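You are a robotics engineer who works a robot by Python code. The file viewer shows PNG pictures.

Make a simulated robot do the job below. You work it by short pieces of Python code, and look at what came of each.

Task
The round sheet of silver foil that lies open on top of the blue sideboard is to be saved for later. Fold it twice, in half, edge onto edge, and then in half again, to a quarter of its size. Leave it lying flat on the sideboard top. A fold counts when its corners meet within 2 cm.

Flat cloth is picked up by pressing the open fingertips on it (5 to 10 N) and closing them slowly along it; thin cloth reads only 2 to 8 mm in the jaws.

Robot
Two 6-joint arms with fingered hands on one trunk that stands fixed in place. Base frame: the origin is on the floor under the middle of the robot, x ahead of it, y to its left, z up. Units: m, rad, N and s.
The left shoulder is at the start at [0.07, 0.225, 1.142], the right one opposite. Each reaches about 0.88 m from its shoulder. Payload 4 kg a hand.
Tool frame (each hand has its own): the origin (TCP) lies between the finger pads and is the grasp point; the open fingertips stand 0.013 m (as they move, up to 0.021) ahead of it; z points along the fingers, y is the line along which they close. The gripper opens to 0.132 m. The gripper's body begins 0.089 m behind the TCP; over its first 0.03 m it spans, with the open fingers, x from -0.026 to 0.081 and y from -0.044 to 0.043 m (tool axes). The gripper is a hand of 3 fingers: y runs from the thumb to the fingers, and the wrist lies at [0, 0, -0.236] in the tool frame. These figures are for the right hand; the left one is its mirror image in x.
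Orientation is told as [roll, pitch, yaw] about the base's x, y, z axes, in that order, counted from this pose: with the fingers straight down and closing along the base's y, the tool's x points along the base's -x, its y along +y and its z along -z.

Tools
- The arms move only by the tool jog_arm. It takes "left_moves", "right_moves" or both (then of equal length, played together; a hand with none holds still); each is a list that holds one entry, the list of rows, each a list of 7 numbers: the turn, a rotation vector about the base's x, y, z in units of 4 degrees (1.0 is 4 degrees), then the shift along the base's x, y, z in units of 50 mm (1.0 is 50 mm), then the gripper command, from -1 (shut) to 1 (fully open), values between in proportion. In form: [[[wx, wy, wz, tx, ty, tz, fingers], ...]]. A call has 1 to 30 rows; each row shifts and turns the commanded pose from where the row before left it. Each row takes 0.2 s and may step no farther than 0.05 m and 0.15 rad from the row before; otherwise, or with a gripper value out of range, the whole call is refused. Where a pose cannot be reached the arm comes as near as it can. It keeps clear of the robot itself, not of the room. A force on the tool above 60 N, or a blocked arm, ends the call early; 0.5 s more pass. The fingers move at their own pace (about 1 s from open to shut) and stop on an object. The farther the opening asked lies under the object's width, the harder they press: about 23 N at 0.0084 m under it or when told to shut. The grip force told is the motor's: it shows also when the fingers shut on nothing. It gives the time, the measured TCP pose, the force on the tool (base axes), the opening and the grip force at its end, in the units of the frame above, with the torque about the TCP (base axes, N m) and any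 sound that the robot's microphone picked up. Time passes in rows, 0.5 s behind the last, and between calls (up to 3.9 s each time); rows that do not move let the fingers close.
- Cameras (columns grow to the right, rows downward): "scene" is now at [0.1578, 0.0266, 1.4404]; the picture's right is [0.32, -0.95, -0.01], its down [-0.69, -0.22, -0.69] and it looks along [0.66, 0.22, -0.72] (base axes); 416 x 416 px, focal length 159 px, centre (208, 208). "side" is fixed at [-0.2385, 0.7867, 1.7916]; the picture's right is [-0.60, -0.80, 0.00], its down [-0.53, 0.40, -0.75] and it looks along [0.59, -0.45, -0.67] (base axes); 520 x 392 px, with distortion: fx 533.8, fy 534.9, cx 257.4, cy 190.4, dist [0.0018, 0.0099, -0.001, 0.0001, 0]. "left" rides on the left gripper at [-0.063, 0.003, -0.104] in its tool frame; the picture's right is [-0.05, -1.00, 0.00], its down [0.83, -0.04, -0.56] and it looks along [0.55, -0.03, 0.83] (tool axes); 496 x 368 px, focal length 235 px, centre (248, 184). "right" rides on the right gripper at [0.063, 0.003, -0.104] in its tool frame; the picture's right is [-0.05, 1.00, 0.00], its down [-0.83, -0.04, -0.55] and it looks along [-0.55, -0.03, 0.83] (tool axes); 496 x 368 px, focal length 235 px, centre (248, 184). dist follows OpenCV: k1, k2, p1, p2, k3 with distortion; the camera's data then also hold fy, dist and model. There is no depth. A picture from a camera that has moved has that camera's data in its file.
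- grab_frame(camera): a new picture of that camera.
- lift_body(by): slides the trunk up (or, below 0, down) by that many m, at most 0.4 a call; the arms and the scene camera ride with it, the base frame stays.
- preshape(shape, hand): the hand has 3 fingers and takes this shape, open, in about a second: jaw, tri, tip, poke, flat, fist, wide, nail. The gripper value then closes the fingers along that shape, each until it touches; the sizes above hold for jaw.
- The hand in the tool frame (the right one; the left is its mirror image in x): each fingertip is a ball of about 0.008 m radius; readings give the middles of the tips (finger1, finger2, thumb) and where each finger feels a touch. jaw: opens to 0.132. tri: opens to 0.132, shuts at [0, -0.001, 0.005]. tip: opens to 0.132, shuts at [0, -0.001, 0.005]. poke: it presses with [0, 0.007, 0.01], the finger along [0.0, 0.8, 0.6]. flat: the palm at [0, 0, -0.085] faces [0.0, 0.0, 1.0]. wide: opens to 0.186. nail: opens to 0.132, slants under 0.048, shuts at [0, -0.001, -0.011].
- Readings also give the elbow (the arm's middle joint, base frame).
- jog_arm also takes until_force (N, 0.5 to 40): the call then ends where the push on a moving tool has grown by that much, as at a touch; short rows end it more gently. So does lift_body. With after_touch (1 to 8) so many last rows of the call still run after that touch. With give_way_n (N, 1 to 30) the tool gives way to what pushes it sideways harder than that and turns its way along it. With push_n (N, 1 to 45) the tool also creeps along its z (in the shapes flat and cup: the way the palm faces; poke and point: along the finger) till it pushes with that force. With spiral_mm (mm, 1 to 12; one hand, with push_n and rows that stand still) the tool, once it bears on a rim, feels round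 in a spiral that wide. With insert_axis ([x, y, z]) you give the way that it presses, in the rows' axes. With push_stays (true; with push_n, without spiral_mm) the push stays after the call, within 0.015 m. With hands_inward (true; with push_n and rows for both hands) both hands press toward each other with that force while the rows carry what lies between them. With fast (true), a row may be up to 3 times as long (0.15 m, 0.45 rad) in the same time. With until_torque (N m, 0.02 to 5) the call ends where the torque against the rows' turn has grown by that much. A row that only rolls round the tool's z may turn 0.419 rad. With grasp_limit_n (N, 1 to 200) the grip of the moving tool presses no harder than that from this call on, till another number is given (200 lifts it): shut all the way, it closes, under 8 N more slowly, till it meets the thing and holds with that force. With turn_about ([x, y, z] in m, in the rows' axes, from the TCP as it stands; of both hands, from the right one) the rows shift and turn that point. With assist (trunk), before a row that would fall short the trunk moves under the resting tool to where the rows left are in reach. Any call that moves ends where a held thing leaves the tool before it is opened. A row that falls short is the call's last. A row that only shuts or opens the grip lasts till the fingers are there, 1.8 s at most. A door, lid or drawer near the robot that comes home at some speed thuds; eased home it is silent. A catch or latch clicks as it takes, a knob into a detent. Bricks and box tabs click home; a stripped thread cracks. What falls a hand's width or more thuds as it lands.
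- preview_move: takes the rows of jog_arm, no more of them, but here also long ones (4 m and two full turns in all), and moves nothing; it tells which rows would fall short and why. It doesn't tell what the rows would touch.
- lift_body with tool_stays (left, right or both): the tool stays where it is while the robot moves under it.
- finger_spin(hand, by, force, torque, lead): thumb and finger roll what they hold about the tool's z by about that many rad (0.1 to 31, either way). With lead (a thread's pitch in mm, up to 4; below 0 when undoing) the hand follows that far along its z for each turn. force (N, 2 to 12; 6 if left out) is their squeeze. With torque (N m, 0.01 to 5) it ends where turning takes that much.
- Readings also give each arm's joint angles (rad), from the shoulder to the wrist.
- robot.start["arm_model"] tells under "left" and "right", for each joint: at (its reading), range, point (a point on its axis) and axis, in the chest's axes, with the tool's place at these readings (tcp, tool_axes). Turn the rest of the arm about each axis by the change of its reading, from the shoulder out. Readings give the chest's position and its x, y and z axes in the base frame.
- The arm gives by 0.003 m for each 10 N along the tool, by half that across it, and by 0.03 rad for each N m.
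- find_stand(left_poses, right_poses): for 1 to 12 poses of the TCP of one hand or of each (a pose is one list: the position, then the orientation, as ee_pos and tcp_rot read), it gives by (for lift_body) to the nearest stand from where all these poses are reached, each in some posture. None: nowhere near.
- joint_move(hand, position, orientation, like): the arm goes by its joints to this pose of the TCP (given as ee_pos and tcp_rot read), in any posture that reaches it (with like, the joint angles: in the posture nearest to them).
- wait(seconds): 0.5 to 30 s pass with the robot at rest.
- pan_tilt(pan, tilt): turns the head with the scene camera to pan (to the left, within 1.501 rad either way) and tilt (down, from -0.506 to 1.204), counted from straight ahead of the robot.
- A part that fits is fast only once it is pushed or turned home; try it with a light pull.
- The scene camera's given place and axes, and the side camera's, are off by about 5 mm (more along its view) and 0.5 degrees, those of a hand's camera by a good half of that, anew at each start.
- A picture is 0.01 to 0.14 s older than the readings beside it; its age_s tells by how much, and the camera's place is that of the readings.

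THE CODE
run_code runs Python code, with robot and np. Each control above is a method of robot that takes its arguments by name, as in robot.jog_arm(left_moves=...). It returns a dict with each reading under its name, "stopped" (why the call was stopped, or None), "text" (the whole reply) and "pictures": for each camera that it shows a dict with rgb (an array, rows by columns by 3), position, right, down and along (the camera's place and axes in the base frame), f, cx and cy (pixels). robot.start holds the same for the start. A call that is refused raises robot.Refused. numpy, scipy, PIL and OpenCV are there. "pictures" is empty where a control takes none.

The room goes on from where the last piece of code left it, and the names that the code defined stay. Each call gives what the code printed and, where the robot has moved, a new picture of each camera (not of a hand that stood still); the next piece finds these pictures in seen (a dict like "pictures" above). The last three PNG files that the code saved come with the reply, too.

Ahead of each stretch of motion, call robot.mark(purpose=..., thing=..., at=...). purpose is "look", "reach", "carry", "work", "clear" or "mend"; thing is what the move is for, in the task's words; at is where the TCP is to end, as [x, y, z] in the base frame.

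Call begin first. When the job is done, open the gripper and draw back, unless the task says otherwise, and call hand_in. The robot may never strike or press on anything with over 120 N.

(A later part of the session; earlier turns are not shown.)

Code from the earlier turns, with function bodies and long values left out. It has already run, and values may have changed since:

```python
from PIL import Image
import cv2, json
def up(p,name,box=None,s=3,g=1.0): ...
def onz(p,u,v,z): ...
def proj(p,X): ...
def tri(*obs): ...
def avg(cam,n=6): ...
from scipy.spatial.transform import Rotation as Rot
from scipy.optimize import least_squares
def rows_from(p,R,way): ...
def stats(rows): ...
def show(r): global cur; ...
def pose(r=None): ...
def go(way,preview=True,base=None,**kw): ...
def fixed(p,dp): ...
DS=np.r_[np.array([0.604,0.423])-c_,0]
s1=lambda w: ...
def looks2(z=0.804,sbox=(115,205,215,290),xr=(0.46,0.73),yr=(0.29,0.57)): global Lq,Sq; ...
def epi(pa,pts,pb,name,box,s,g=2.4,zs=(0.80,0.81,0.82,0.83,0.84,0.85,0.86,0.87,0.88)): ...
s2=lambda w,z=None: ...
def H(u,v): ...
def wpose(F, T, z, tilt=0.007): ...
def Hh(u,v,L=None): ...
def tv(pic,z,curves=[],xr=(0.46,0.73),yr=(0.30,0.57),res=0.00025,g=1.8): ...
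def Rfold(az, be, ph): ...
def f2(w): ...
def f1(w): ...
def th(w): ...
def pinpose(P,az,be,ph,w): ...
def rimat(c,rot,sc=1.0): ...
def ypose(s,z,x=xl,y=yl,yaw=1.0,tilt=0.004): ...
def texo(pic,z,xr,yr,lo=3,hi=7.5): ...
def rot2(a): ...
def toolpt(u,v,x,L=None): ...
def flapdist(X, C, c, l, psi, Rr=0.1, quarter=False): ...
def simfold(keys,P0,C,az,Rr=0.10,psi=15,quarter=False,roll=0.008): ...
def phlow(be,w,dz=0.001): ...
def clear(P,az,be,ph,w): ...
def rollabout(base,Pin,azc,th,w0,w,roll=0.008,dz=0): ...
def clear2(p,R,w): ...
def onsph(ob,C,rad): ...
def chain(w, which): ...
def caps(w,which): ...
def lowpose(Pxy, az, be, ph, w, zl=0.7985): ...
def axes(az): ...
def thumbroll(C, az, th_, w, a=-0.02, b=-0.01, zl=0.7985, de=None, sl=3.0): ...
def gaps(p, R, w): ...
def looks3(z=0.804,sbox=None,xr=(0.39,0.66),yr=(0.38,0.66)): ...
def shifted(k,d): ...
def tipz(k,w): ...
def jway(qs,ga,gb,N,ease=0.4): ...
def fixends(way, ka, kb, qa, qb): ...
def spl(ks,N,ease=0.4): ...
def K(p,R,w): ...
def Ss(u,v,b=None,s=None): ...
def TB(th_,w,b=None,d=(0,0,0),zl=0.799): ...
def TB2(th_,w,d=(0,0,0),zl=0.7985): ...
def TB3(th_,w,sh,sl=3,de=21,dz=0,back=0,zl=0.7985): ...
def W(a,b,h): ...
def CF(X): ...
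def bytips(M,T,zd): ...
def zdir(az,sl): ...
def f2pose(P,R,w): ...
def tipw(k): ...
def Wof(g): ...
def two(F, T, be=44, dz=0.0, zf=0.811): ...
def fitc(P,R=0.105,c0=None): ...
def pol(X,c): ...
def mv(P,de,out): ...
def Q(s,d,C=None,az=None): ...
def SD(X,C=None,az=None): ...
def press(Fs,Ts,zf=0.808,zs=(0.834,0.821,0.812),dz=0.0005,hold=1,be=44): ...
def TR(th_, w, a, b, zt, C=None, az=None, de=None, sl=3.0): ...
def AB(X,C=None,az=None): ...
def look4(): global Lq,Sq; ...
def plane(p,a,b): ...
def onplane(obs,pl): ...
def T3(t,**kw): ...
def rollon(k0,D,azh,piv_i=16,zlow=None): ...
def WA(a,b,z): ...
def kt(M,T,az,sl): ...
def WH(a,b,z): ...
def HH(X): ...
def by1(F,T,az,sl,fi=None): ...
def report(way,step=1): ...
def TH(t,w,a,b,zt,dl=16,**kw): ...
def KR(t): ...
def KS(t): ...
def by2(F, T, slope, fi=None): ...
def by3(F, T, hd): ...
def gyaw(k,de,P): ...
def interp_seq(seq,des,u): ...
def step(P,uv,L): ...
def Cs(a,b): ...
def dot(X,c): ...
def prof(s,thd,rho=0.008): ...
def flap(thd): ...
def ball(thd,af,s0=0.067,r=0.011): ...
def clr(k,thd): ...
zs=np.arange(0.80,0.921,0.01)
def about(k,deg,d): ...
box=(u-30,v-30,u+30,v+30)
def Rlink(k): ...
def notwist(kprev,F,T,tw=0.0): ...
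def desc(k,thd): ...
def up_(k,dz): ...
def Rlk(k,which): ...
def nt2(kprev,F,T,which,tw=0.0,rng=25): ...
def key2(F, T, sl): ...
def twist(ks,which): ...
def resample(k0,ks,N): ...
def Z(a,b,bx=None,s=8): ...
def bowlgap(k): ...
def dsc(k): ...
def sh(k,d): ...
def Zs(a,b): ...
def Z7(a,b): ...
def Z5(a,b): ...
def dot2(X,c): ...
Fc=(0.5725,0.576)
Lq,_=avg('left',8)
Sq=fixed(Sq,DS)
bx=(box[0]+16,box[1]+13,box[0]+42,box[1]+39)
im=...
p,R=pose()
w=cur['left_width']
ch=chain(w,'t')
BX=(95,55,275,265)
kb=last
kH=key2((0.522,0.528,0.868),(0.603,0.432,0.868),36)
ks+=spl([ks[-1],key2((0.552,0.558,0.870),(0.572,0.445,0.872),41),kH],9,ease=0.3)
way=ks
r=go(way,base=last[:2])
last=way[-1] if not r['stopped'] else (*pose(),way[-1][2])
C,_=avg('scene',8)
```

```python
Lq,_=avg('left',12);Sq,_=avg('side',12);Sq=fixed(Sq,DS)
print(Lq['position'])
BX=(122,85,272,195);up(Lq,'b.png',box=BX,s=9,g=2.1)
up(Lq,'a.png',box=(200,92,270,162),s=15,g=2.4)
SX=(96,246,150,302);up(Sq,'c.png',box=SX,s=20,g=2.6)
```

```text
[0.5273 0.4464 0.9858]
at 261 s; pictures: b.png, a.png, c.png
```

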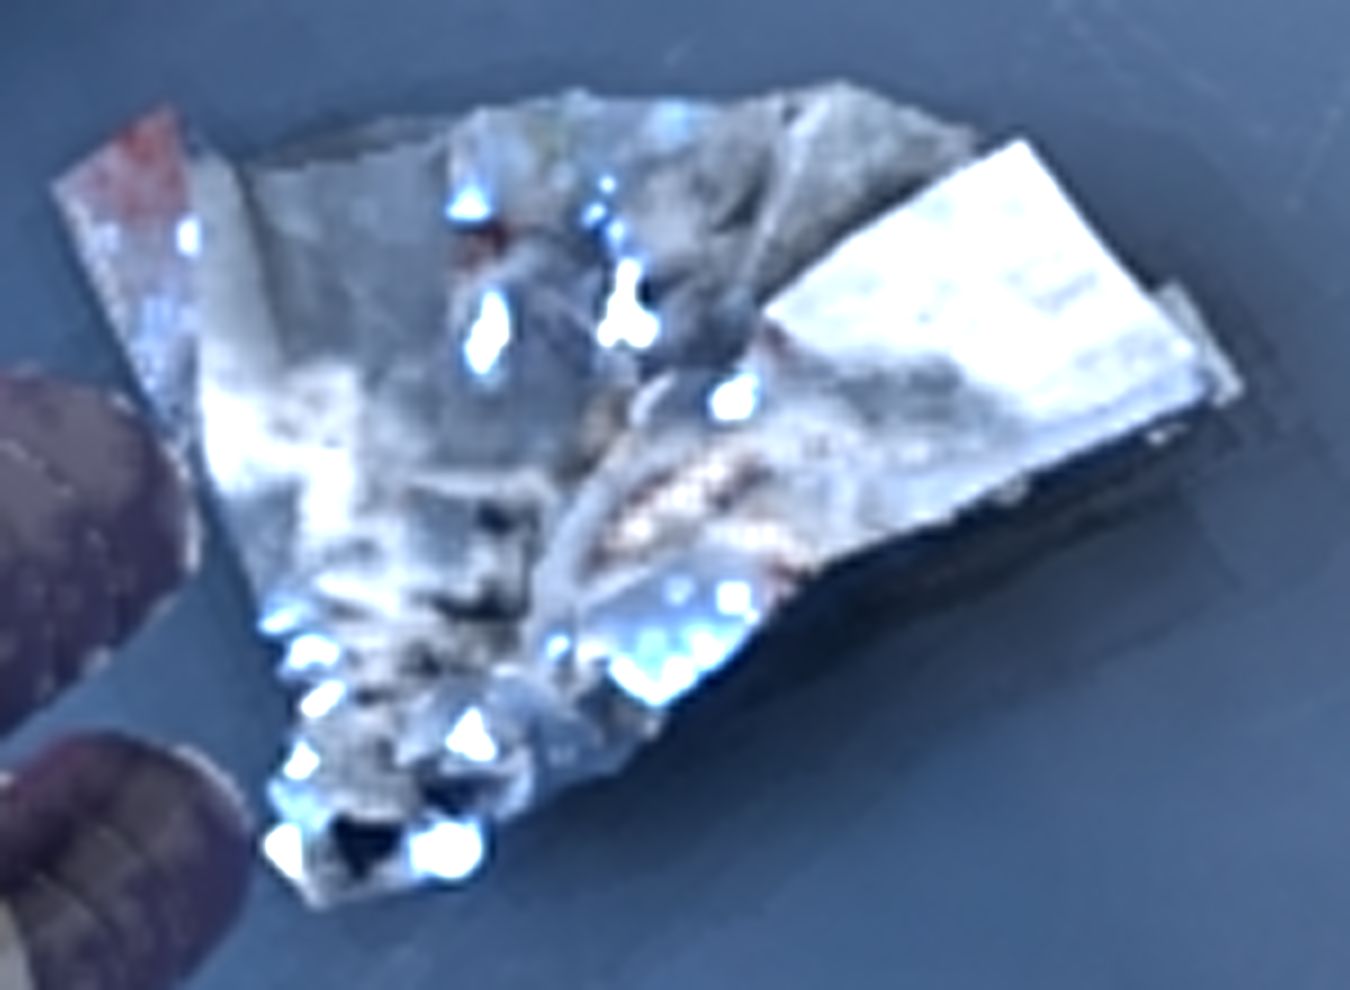

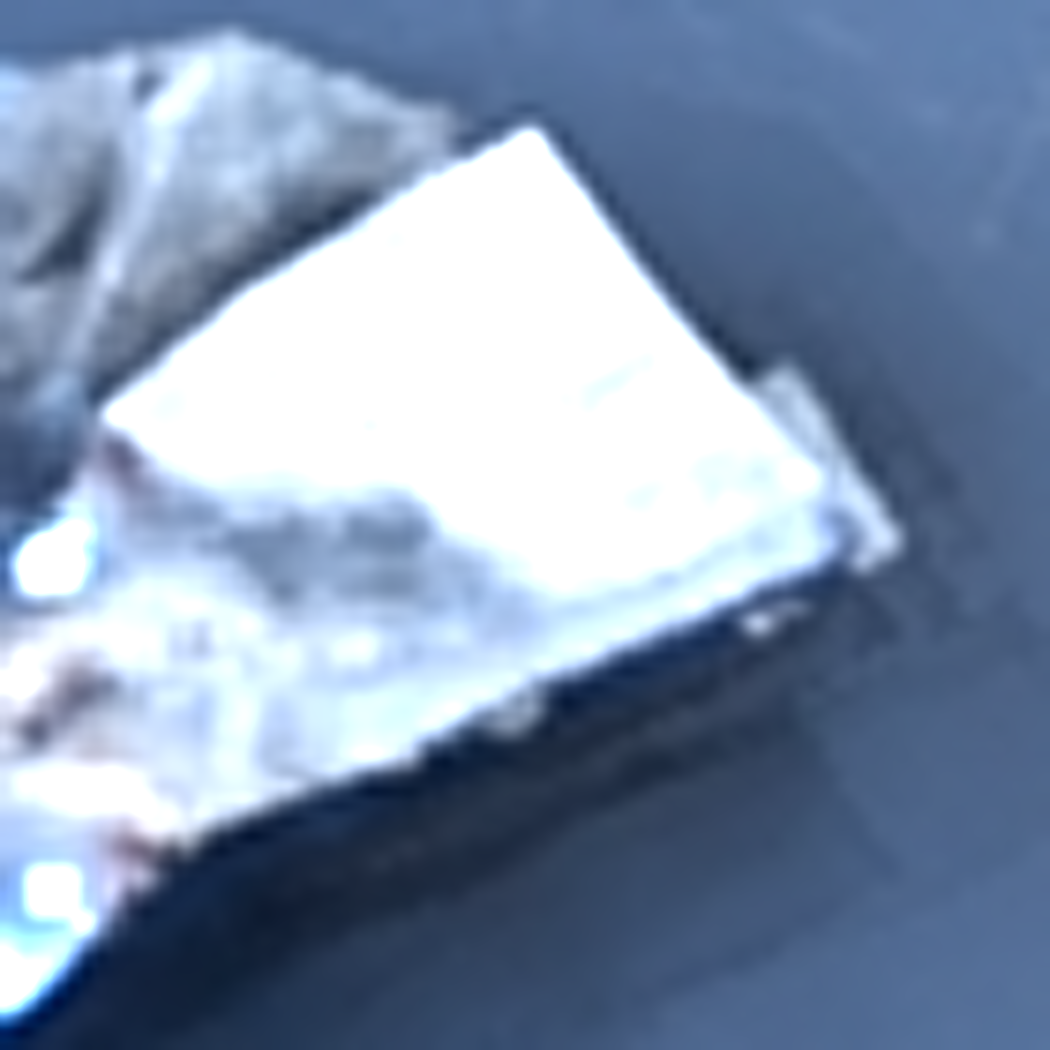

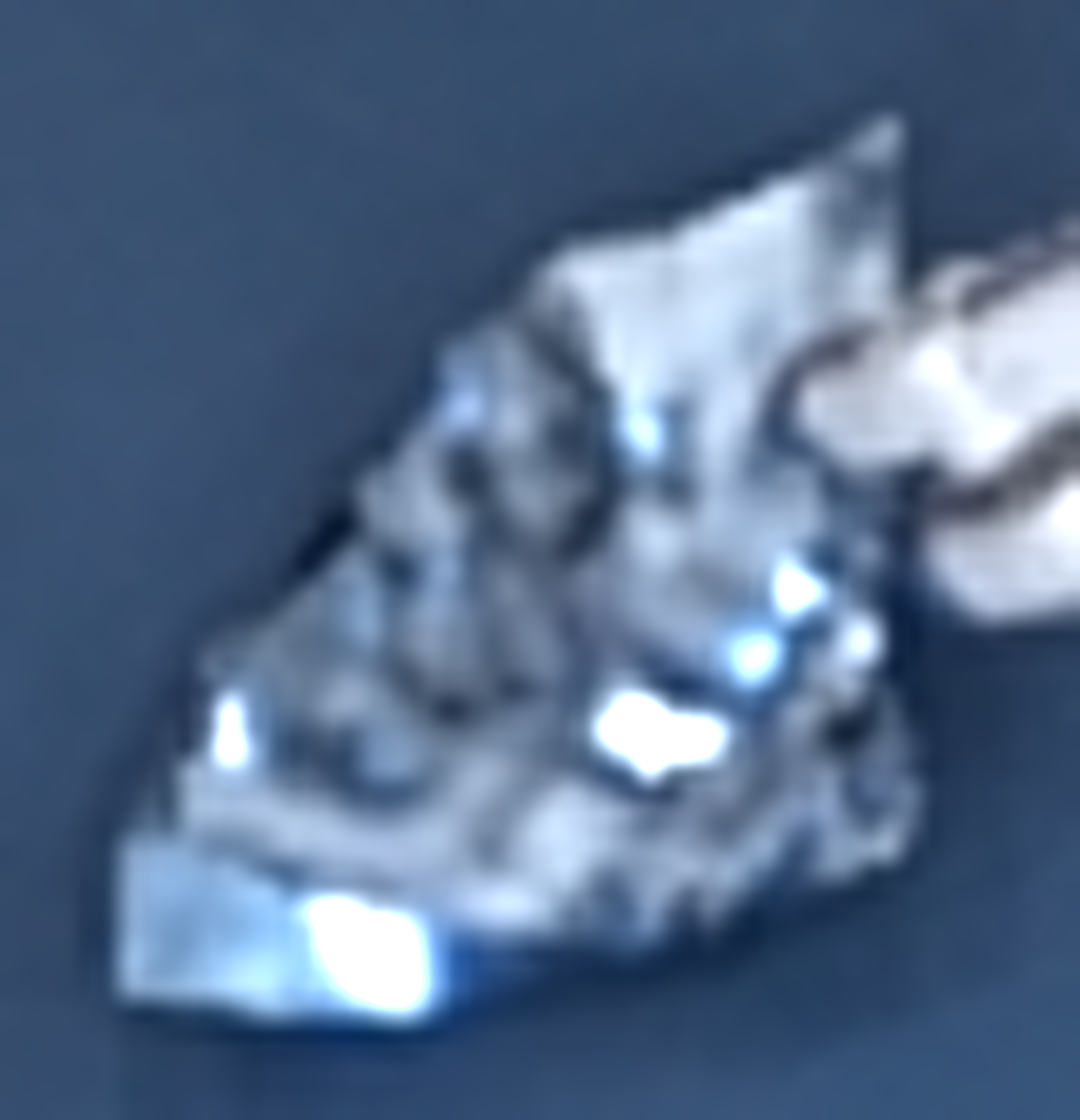

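```python
def Z9(a,b): return Z(a,b,BX,9)
def Zs(a,b): return (Sq,(a+.5)/20+SX[0]-.5,(b+.5)/20+SX[1]-.5)
for nm,a,b in [('far',(1205,392),(900,108)),('far?',(1243,388),(900,108)),('pleat',(1023,142),(565,245)),('rim',(845,82),(445,345)),('rim2',(580,92),(360,485)),('crf top',(170,105),(122,838)),('crf low',(52,185),(118,1000)),('apex',(315,908),(900,865)),('pl in',(765,315),(625,400)),('cr',(270,625),(640,945))]:
    X,e=tri(Z9(*a),Zs(*b));print(nm,X.round(4),np.round(e,4))
for nm,uv in [('near',(1243,388)),('b2',(1178,287)),('bedge',(1165,437)),('bedge',(1010,495)),('kink',(810,570)),('e',(665,700)),('be',(625,770))]:
    print(nm,uv,[onz(*Z9(*uv),z).round(4).tolist() for z in (0.808,0.818,0.828,0.838)])
pts=[Z9(*uv)[1:] for uv in [(1243,388),(1178,287),(1205,392),(810,570),(665,700),(1010,495)]]
epi(Lq,pts,Sq,'c.png',SX,20,zs=zs[:6],g=2.6)
```

```text
far [0.5962 0.5013 0.8551] [0.0023 0.0023]
far? [0.5995 0.5004 0.8519] [0.002 0.002]
pleat [0.6168 0.5373 0.8364] [0.0028 0.0028]
rim [0.6129 0.5551 0.8349] [0.0026 0.0026]
rim2 [0.5974 0.5726 0.8368] [0.0031 0.0031]
crf top [0.5775 0.6138 0.8246] [0.003 0.003]
crf low [0.5647 0.6228 0.817 ] [0.0017 0.0017]
apex [0.5273 0.5444 0.8197] [0.0013 0.0013]
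pl in [0.5892 0.5427 0.8384] [0.0031 0.0031]
cr [0.5432 0.5719 0.8112] [0.0003 0.0003]
near (1243, 388) [[0.6204, 0.5165, 0.808], [0.6152, 0.5126, 0.818], [0.61, 0.5086, 0.828], [0.6047, 0.5047, 0.838]]
b2 (1178, 287) [[0.6258, 0.5288, 0.808], [0.6203, 0.5242, 0.818], [0.6147, 0.5195, 0.828], [0.6092, 0.5149, 0.838]]
bedge (1165, 437) [[0.6115, 0.5192, 0.808], [0.6068, 0.5151, 0.818], [0.602, 0.511, 0.828], [0.5973, 0.5069, 0.838]]
bedge (1010, 495) [[0.5975, 0.5271, 0.808], [0.5935, 0.5225, 0.818], [0.5896, 0.518, 0.828], [0.5856, 0.5135, 0.838]]
kink (810, 570) [[0.5796, 0.5371, 0.808], [0.5767, 0.532, 0.818], [0.5737, 0.5269, 0.828], [0.5708, 0.5218, 0.838]]
e (665, 700) [[0.5611, 0.5389, 0.808], [0.5592, 0.5337, 0.818], [0.5573, 0.5285, 0.828], [0.5554, 0.5233, 0.838]]
be (625, 770) [[0.5536, 0.537, 0.808], [0.5521, 0.5319, 0.818], [0.5506, 0.5268, 0.828], [0.5492, 0.5217, 0.838]]
at 261 s; pictures: c.png
```

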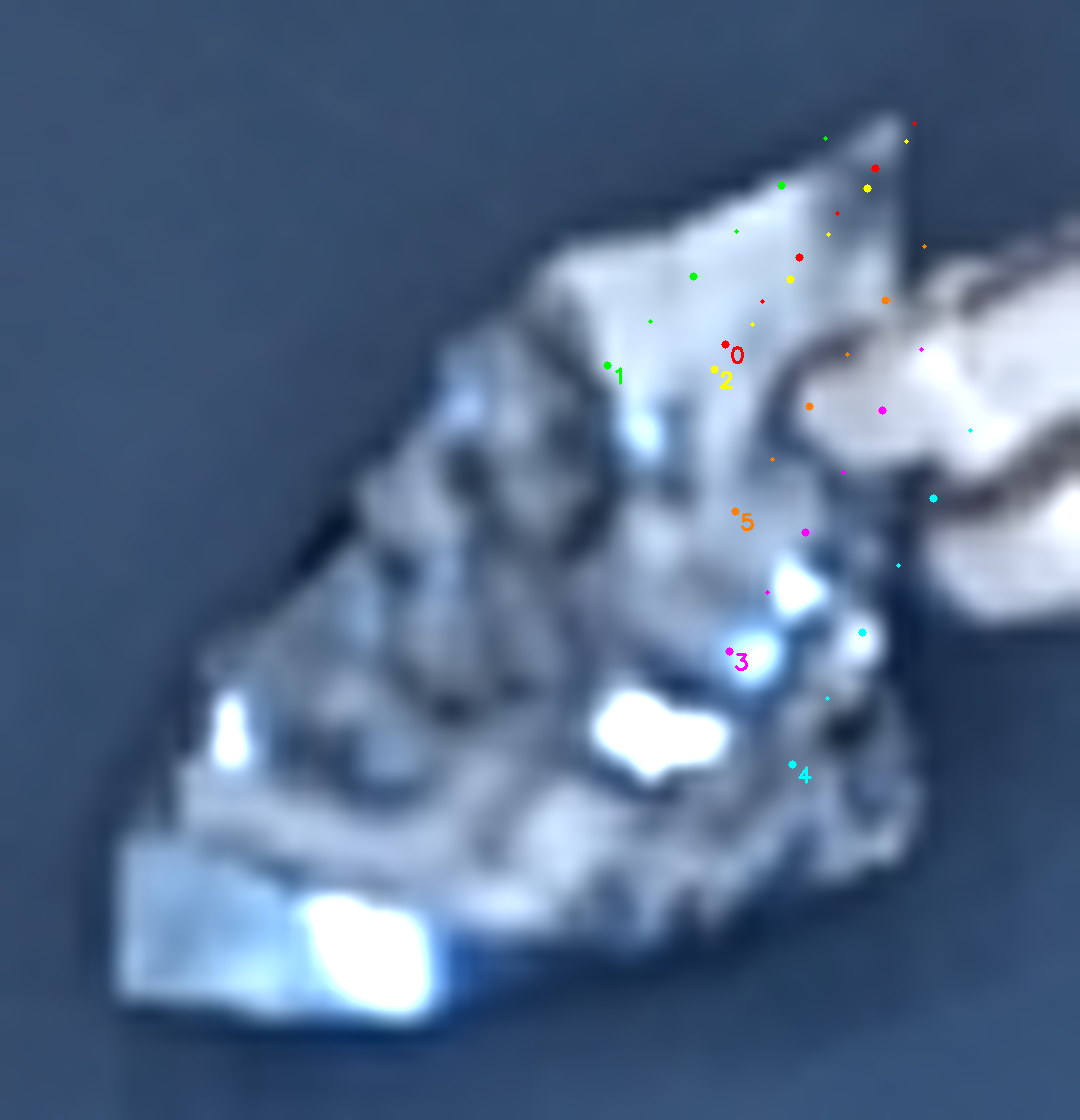

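```python
C,_=avg('scene',24)
bx=(box[0]+22,box[1]+12,box[0]+48,box[1]+36)
im=np.clip(cv2.resize(np.asarray(C['rgb'])[bx[1]:bx[3],bx[0]:bx[2]],None,fx=44,fy=44,interpolation=cv2.INTER_LANCZOS4)*1.25,0,255).astype(np.uint8)
p,R=pose();w=cur['left_width'];ch=chain(w,'t');dot2(p+ch[:,:3]@R.T,(255,0,0))
dot2(np.array([[0.598,0.501,0.852],[0.6168,0.5373,0.8364],[0.574,0.527,0.828]]),(0,255,0))
dot2(np.array([onz(*Z9(1243,388),z) for z in (0.808,0.818,0.828,0.838)]),(255,255,0))
dot2(np.array([onz(*Z9(1178,287),z) for z in (0.808,0.818,0.828,0.838)]),(255,0,255))
Image.fromarray(im).save('d.png')
# shadows and the dark band beside the edge
up(Lq,'b.png',box=(185,100,280,180),s=13,g=4.5)
```

```text
at 261 s; pictures: d.png, b.png
```

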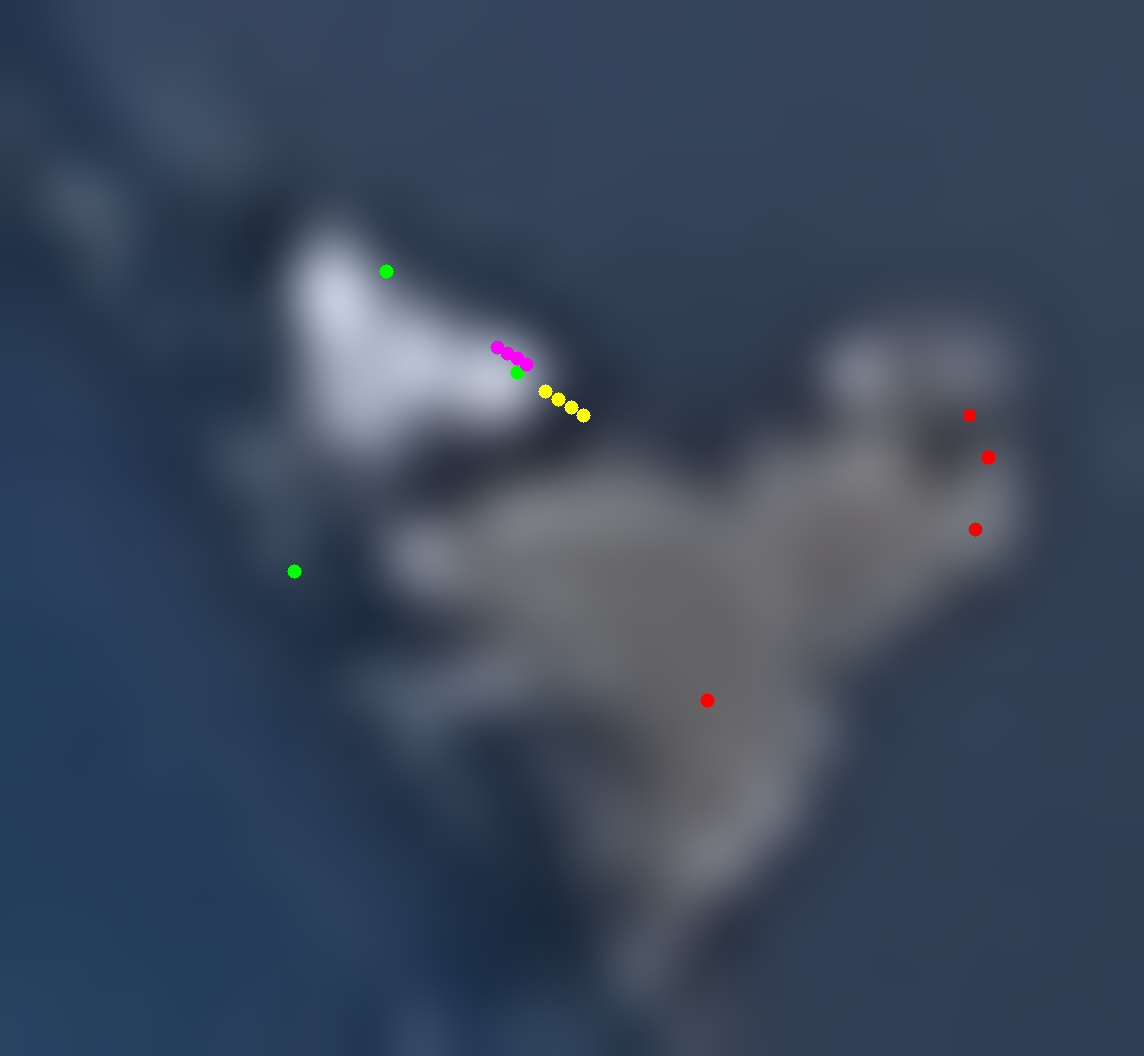

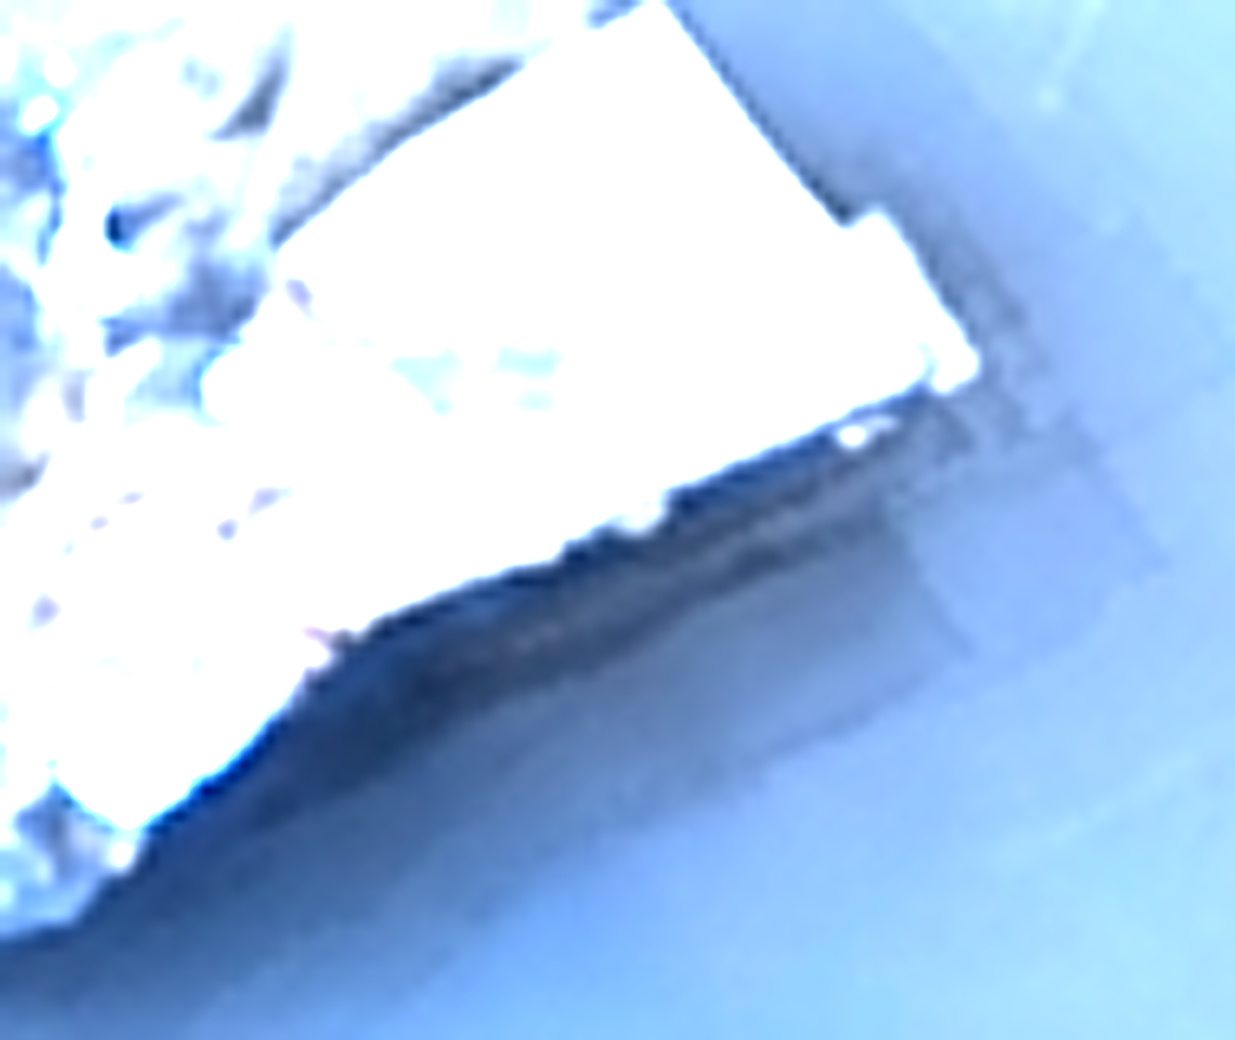

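```python
Lside=Lq;BXs=BX
kH=key2((0.598,0.552,0.888),(0.636,0.448,0.888),44)
way=spl([last,key2((0.555,0.540,0.886),(0.620,0.438,0.884),40),kH],6,ease=0.35)
for k in way[1::2]: dsc(k);print('   ',gaps(k[0],k[1],Wof(k[2])))
print(stats(rows_from(last[0],last[1],way)))
robot.mark(purpose='reach',thing='sheet of silver foil: the crease and the pleated ends',at=way[-1][0].tolist())
r=go(way,base=last[:2]);last=way[-1] if not r['stopped'] else (*pose(),way[-1][2])
Lq,_=avg('left',10);print(Lq['position'])
up(Lq,'a.png',s=2.8,g=1.6)
c_=proj(Lq,np.array([[0.605,0.515,0.83]]))[0].astype(int);BX=(c_[0]-60,c_[1]-50,c_[0]+50,c_[1]+60);print(BX)
up(Lq,'b.png',box=BX,s=10,g=1.9)
```

```text
[[0.562, 0.544, 0.901], [0.548, 0.537, 0.883], [0.617, 0.437, 0.881]] w 0.104 az 36 sl 39 tkn [0.602 0.427 0.895] fkn [0.532 0.529 0.898] [1.92 0.58 0.   1.79 0.22 0.85 1.2 ] 0.0 0.1
    ([0.094, 0.075, 0.113, 0.121, 0.181, 0.147], 0.093)
[[0.593, 0.551, 0.907], [0.577, 0.547, 0.89], [0.629, 0.443, 0.888]] w 0.098 az 28 sl 42 tkn [0.614 0.435 0.903] fkn [0.561 0.541 0.906] [1.97 0.66 0.   1.72 0.08 0.67 1.11] 0.0 0.097
    ([0.1, 0.082, 0.123, 0.133, 0.19, 0.161], 0.116)
[[0.614, 0.555, 0.905], [0.598, 0.552, 0.888], [0.636, 0.448, 0.888]] w 0.093 az 21 sl 44 tkn [0.621 0.441 0.903] fkn [0.581 0.549 0.904] [ 1.97  0.71  0.    1.64 -0.09  0.53  1.14] 0.0 0.096
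    ([0.097, 0.08, 0.124, 0.135, 0.19, 0.164], 0.139)
n 6 max turn 0.074 max step 0.0140
stopped: None
time 262.9; ee_pos [0.6179, 0.5011, 0.8935]; tcp_rot [0.115, -0.791, 0.198]; wrist_force [-0.1, 0.8, -0.6]; torque [0.0, 0.02, 0.0]; width 0.0902; grasp_force 0.1; fingertips [[-0.0119, 0.0537, 0.0044], [0.0111, 0.0541, 0.0045], [-0.0005, -0.0552, 0.0037]]; joint angles [1.965, 0.707, 0.0, 1.628, -0.098, 0.522, 1.154]; chest position [0.0249, -0.0004, 1.2906]
tips [[0.6143, 0.5553, 0.9032], [0.5984, 0.5525, 0.8868], [0.6359, 0.4492, 0.8868]]
  > left joints allow a turn about the tool's z of: [4.189, -1.745]
[0.5899 0.487  1.0121]
(np.int64(169), np.int64(153), np.int64(279), np.int64(263))
at 263 s; pictures: scene, left, side, a.png, b.png
```

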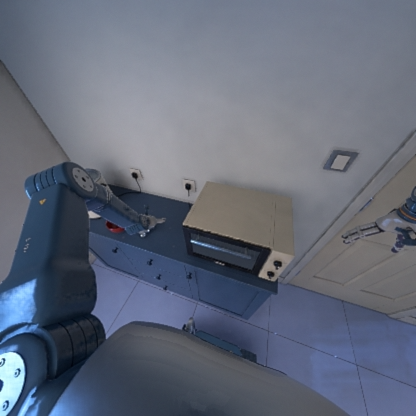

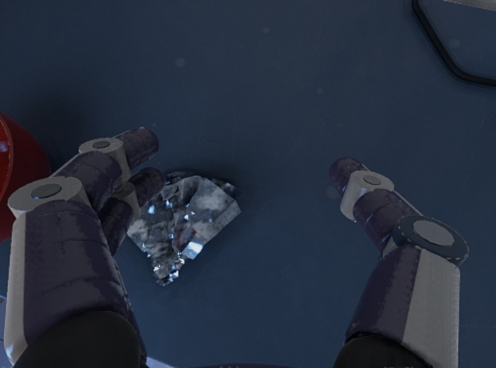

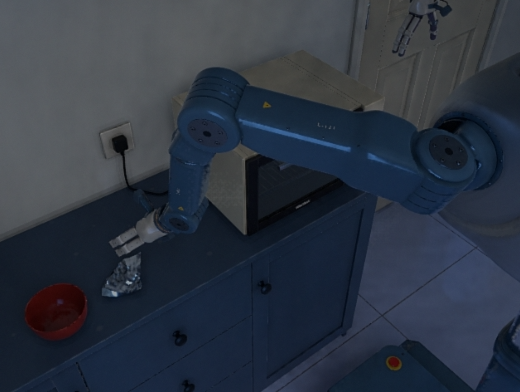

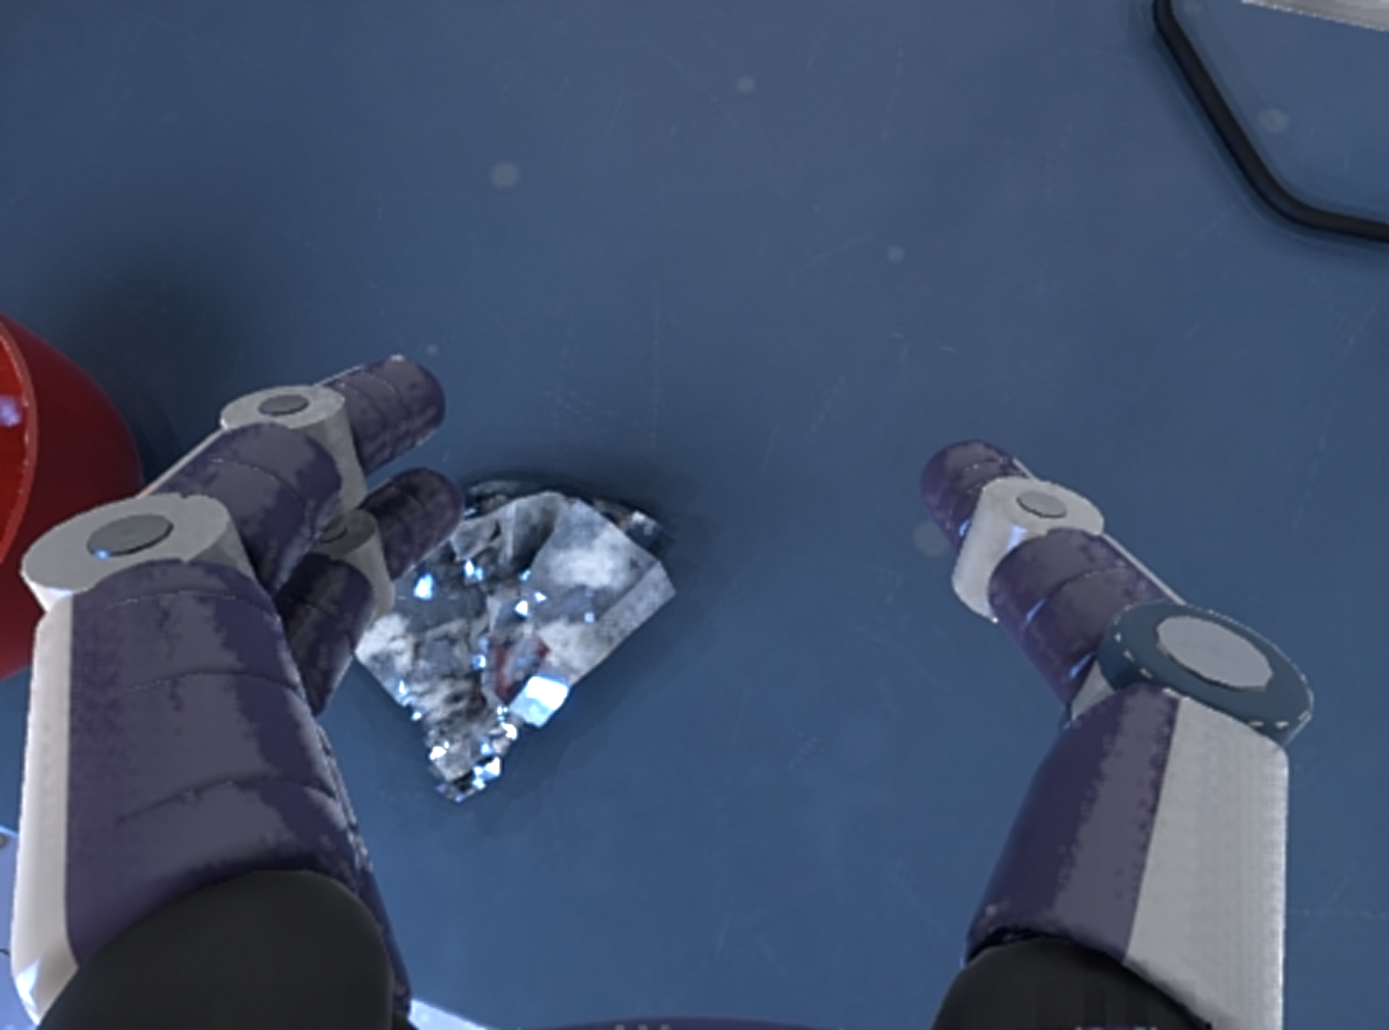

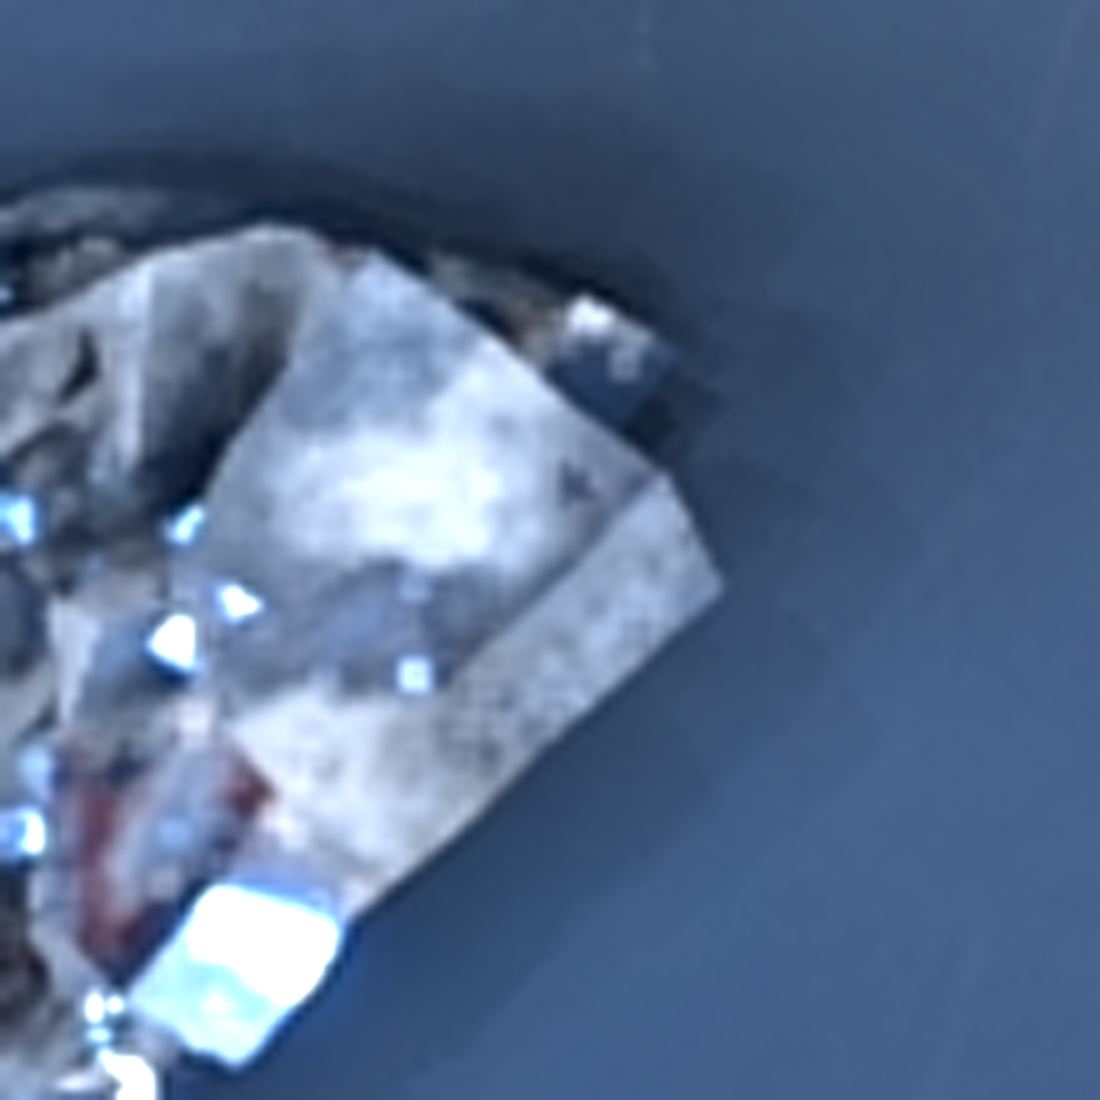

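```python
def ZA(a,b): return (Lside,(a+.5)/9+BXs[0]-.5,(b+.5)/9+BXs[1]-.5)
def ZB(a,b): return Z(a,b,BX,10)
for nm,a,b in [('near',(1243,388),(678,355)),('b2',(1178,287),(585,295)),('far',(1205,392),(725,585)),('rimk',(1190,345),(665,472)),('pleat',(1023,142),(375,250)),('rim',(845,82),(150,260)),('kink',(810,570),(350,925)),('e',(665,700),(240,1065)),('pl in',(765,315),(205,505))]:
    X,e=tri(ZA(*a),ZB(*b));print(nm,X.round(4),np.round(e,4))
for nm,a,b in [('apex',(315,908),(460,802)),('cr',(270,625),(400,697))]:
    X,e=tri(ZA(*a),Hh(*b));print(nm,X.round(4),np.round(e,4))
for uv in [(625,420),(545,372),(430,255),(130,185)]: print(uv,[onz(*ZB(*uv),z).round(4).tolist() for z in (0.806,0.815)])
```

```text
near [0.6226 0.5181 0.8039] [0.0001 0.0001]
b2 [0.6238 0.5266 0.8121] [0.0004 0.0004]
far [0.6011 0.5045 0.842 ] [0.001 0.001]
rimk [0.6087 0.5124 0.8325] [0.0008 0.0008]
pleat [0.6198 0.5415 0.8261] [0.0002 0.0002]
rim [0.6132 0.5575 0.8291] [0.0002 0.0002]
kink [0.5705 0.5218 0.8385] [0.0003 0.0003]
e [0.5571 0.5283 0.8286] [0.0002 0.0002]
pl in [0.5949 0.5509 0.8192] [0.0019 0.0019]
apex [0.5267 0.5473 0.8121] [0.0005 0.0005]
cr [0.5449 0.5827 0.7962] [0.0003 0.0003]
(625, 420) [[0.6153, 0.5203, 0.806], [0.6142, 0.5189, 0.815]]
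(545, 372) [[0.6172, 0.5286, 0.806], [0.616, 0.5268, 0.815]]
(430, 255) [[0.6242, 0.5422, 0.806], [0.6227, 0.5398, 0.815]]
(130, 185) [[0.6221, 0.571, 0.806], [0.6207, 0.5673, 0.815]]
at 263 s; pictures: none, as the robot has not moved
```

```python
Fc=(0.572,0.602);Ts=(0.624,0.492)
ks=spl([last,key2((0.580,0.588,0.876),(0.628,0.478,0.876),40),key2((*Fc,0.850),(0.626,0.488,0.853),35)],5,ease=0.2)
for zf,zt in ((0.832,0.838),(0.818,0.827),(0.810,0.821),(0.8045,0.818)):
    ks.append(key2((*Fc,zf),(*Ts,zt),33))
ks.append(ks[-1])
for k in ks[3:]: dsc(k)
print(stats(rows_from(last[0],last[1],ks)),gaps(ks[-1][0],ks[-1][1],Wof(ks[-1][2])))
way=ks
robot.mark(purpose='mend',thing='sheet of silver foil: pin the crease to straighten the lower layer',at=way[-1][0].tolist())
r=go(way,base=last[:2]);last=way[-1] if not r['stopped'] else (*pose(),way[-1][2])
look4()
```

```text
[[0.589, 0.601, 0.881], [0.575, 0.597, 0.862], [0.627, 0.485, 0.864]] w 0.106 az 25 sl 37 tkn [0.61  0.477 0.877] fkn [0.557 0.591 0.877] [ 1.83  0.74  0.    1.58 -0.21  0.72  1.33] 0.0 0.045
[[0.585, 0.606, 0.87], [0.572, 0.602, 0.85], [0.626, 0.488, 0.853]] w 0.109 az 25 sl 35 tkn [0.609 0.48  0.866] fkn [0.554 0.596 0.864] [ 1.76  0.72  0.    1.54 -0.23  0.78  1.41] 0.0 0.039
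[[0.584, 0.606, 0.852], [0.572, 0.602, 0.832], [0.624, 0.492, 0.838]] w 0.104 az 24 sl 33 tkn [0.607 0.484 0.85 ] fkn [0.553 0.596 0.845] [ 1.68  0.69  0.    1.49 -0.26  0.84  1.51] 0.0 0.038
[[0.584, 0.607, 0.838], [0.572, 0.602, 0.818], [0.624, 0.492, 0.827]] w 0.104 az 23 sl 33 tkn [0.607 0.485 0.839] fkn [0.553 0.596 0.831] [ 1.62  0.67  0.    1.44 -0.29  0.84  1.58] 0.0 0.038
[[0.584, 0.607, 0.83], [0.572, 0.602, 0.81], [0.624, 0.492, 0.821]] w 0.105 az 22 sl 33 tkn [0.607 0.485 0.833] fkn [0.553 0.596 0.823] [ 1.6   0.66  0.    1.42 -0.3   0.84  1.63] 0.0 0.037
[[0.584, 0.607, 0.825], [0.572, 0.602, 0.804], [0.624, 0.492, 0.818]] w 0.105 az 22 sl 33 tkn [0.607 0.485 0.83 ] fkn [0.553 0.597 0.817] [ 1.58  0.66  0.    1.4  -0.32  0.84  1.67] 0.0 0.037
[[0.584, 0.607, 0.825], [0.572, 0.602, 0.804], [0.624, 0.492, 0.818]] w 0.105 az 22 sl 33 tkn [0.607 0.485 0.83 ] fkn [0.553 0.597 0.817] [ 1.58  0.66  0.    1.4  -0.32  0.84  1.67] 0.0 0.037
n 10 max turn 0.048 max step 0.0167 ([0.017, -0.003, 0.043, 0.044, 0.108, 0.062], 0.187)
stopped: None
time 265.4; ee_pos [0.597, 0.5466, 0.821]; tcp_rot [-0.014, -1.0, 0.403]; wrist_force [0.9, -0.5, 8.8]; torque [0.55, 0.21, 0.0]; width 0.1046; grasp_force 0.0; fingertips [[-0.0126, 0.0604, 0.005], [0.0124, 0.0612, 0.0052], [-0.0001, -0.0628, 0.0038]]; joint angles [1.573, 0.653, 0.0, 1.391, -0.312, 0.843, 1.653]; chest position [0.0243, -0.0015, 1.2916]
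tips [[0.5841, 0.6067, 0.8284], [0.5716, 0.6022, 0.8073], [0.624, 0.4898, 0.8195]]
  > left_touch: [-, [0.0162, 0.0646, 0.0133], -]
  > left joints allow a turn about the tool's z of: [4.712, -1.222]
at 265 s; pictures: scene, left, side, b.png, c.png
```

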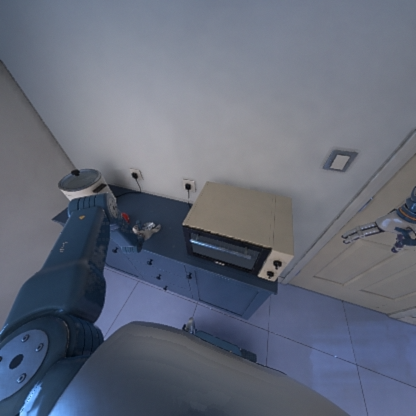

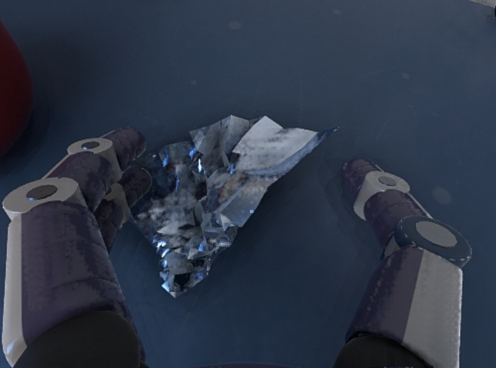

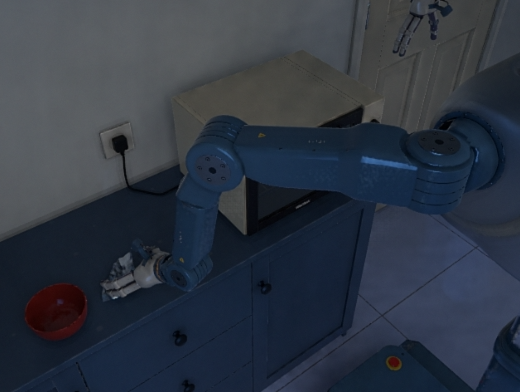

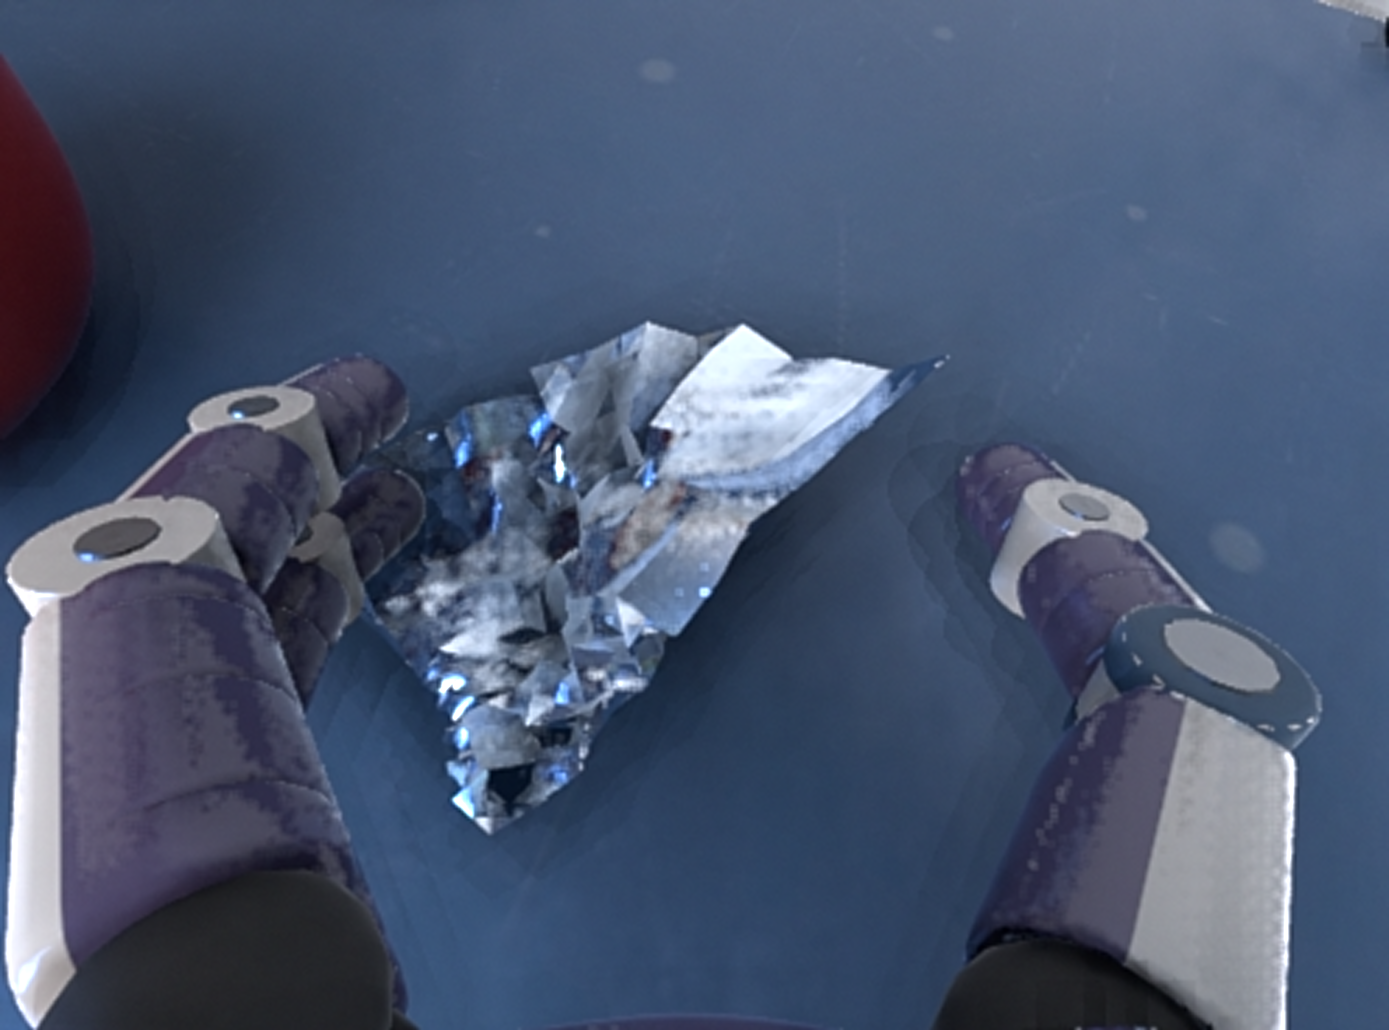

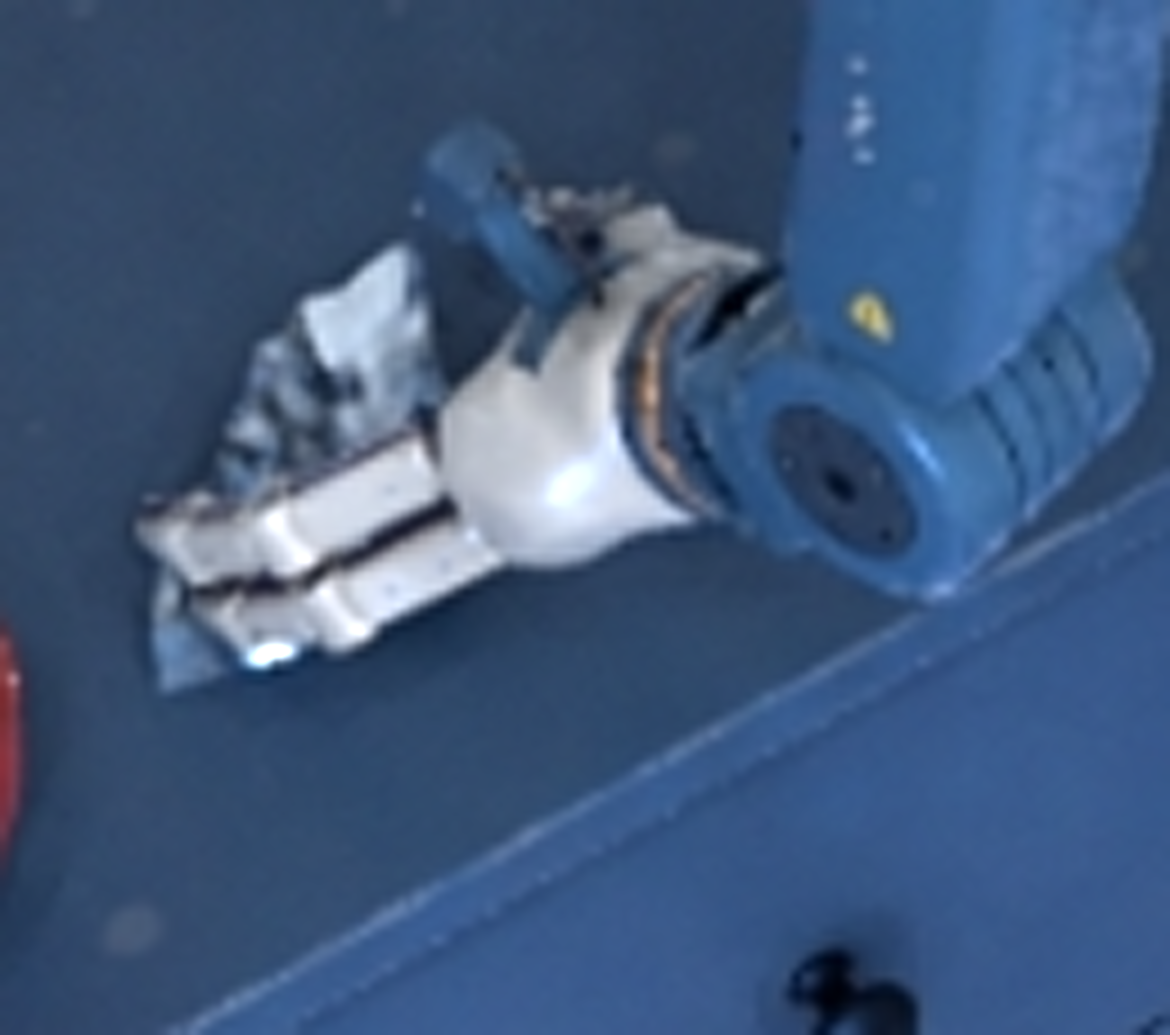

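```python
M0=np.array([[0.6011,0.5045,0.842],[0.6087,0.5124,0.8325],[0.6198,0.5415,0.8261],[0.6132,0.5575,0.8291],[0.5705,0.5218,0.8385],[0.5571,0.5283,0.8286],[0.5267,0.5473,0.8121]])
UV=np.array([Hh(*uv)[1:] for uv in [(950,356),(890,372),(742,323),(648,322),(752,522),(676,636),(490,833)]])
c0=np.array([0.572,0.602,0.806])
def tf(x,X): return c0+x[3:]+(np.atleast_2d(X)-c0)@Rot.from_rotvec(x[:3]).as_matrix().T
s=least_squares(lambda x:np.r_[(proj(Lq,tf(x,M0))-UV).ravel(),x[3:]*[150,150,300]],np.zeros(6))
print(np.degrees(s.x[:3]).round(1),s.x[3:].round(4),s.fun.round(1));print(tf(s.x,M0).round(4))
B0=np.array([[0.6226,0.5181,0.804],[0.6238,0.5266,0.812],[0.6115,0.5192,0.808],[0.5975,0.5271,0.808],[0.612,0.528,0.806]]);print(tf(s.x,B0).round(4))
for nm,a,b in [('pleat',(742,323),(302,298)),('rim',(648,322),(258,345)),('rimk',(890,372),(400,243))]:
    X,e=tri(Hh(*a),Ss(*b));print(nm,X.round(4),np.round(e,4))
C,_=avg('scene',16)
bx=(box[0]+16,box[1]+10,box[0]+42,box[1]+36)
im=np.clip(cv2.resize(np.asarray(C['rgb'])[bx[1]:bx[3],bx[0]:bx[2]],None,fx=44,fy=44,interpolation=cv2.INTER_LANCZOS4)*1.6,0,255).astype(np.uint8)
p,R=pose();w=cur['left_width'];ch=chain(w,'t');dot2(p+ch[:,:3]@R.T,(255,0,0));dot2(tf(s.x,M0),(0,255,0));dot2(tf(s.x,B0[:4]),(255,255,0))
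Image.fromarray(im).save('d.png')
```

```text
[-13.7   5.8   2.4] [ 0.0014 -0.0013 -0.0014] [-1.7  1.6  0.5 -2.6  0.6  0.3  0.6 -0.2  0.4  0.5  0.6 -0.7 -0.7  0.7
  0.2 -0.2 -0.4]
[[0.611  0.5155 0.8592]
 [0.6172 0.5211 0.8473]
 [0.6261 0.5482 0.8332]
 [0.619  0.5642 0.833 ]
 [0.5793 0.5306 0.855 ]
 [0.5647 0.5341 0.8453]
 [0.5319 0.5477 0.8281]]
[[0.628  0.5203 0.817 ]
 [0.6295 0.5305 0.8226]
 [0.6173 0.522  0.8218]
 [0.603  0.5292 0.8214]
 [0.6171 0.53   0.8177]]
pleat [0.6258 0.5483 0.8367] [0.002 0.002]
rim [0.619  0.5642 0.8358] [0.0019 0.0019]
rimk [0.621  0.521  0.8441] [0.0019 0.0019]
at 265 s; pictures: d.png
```

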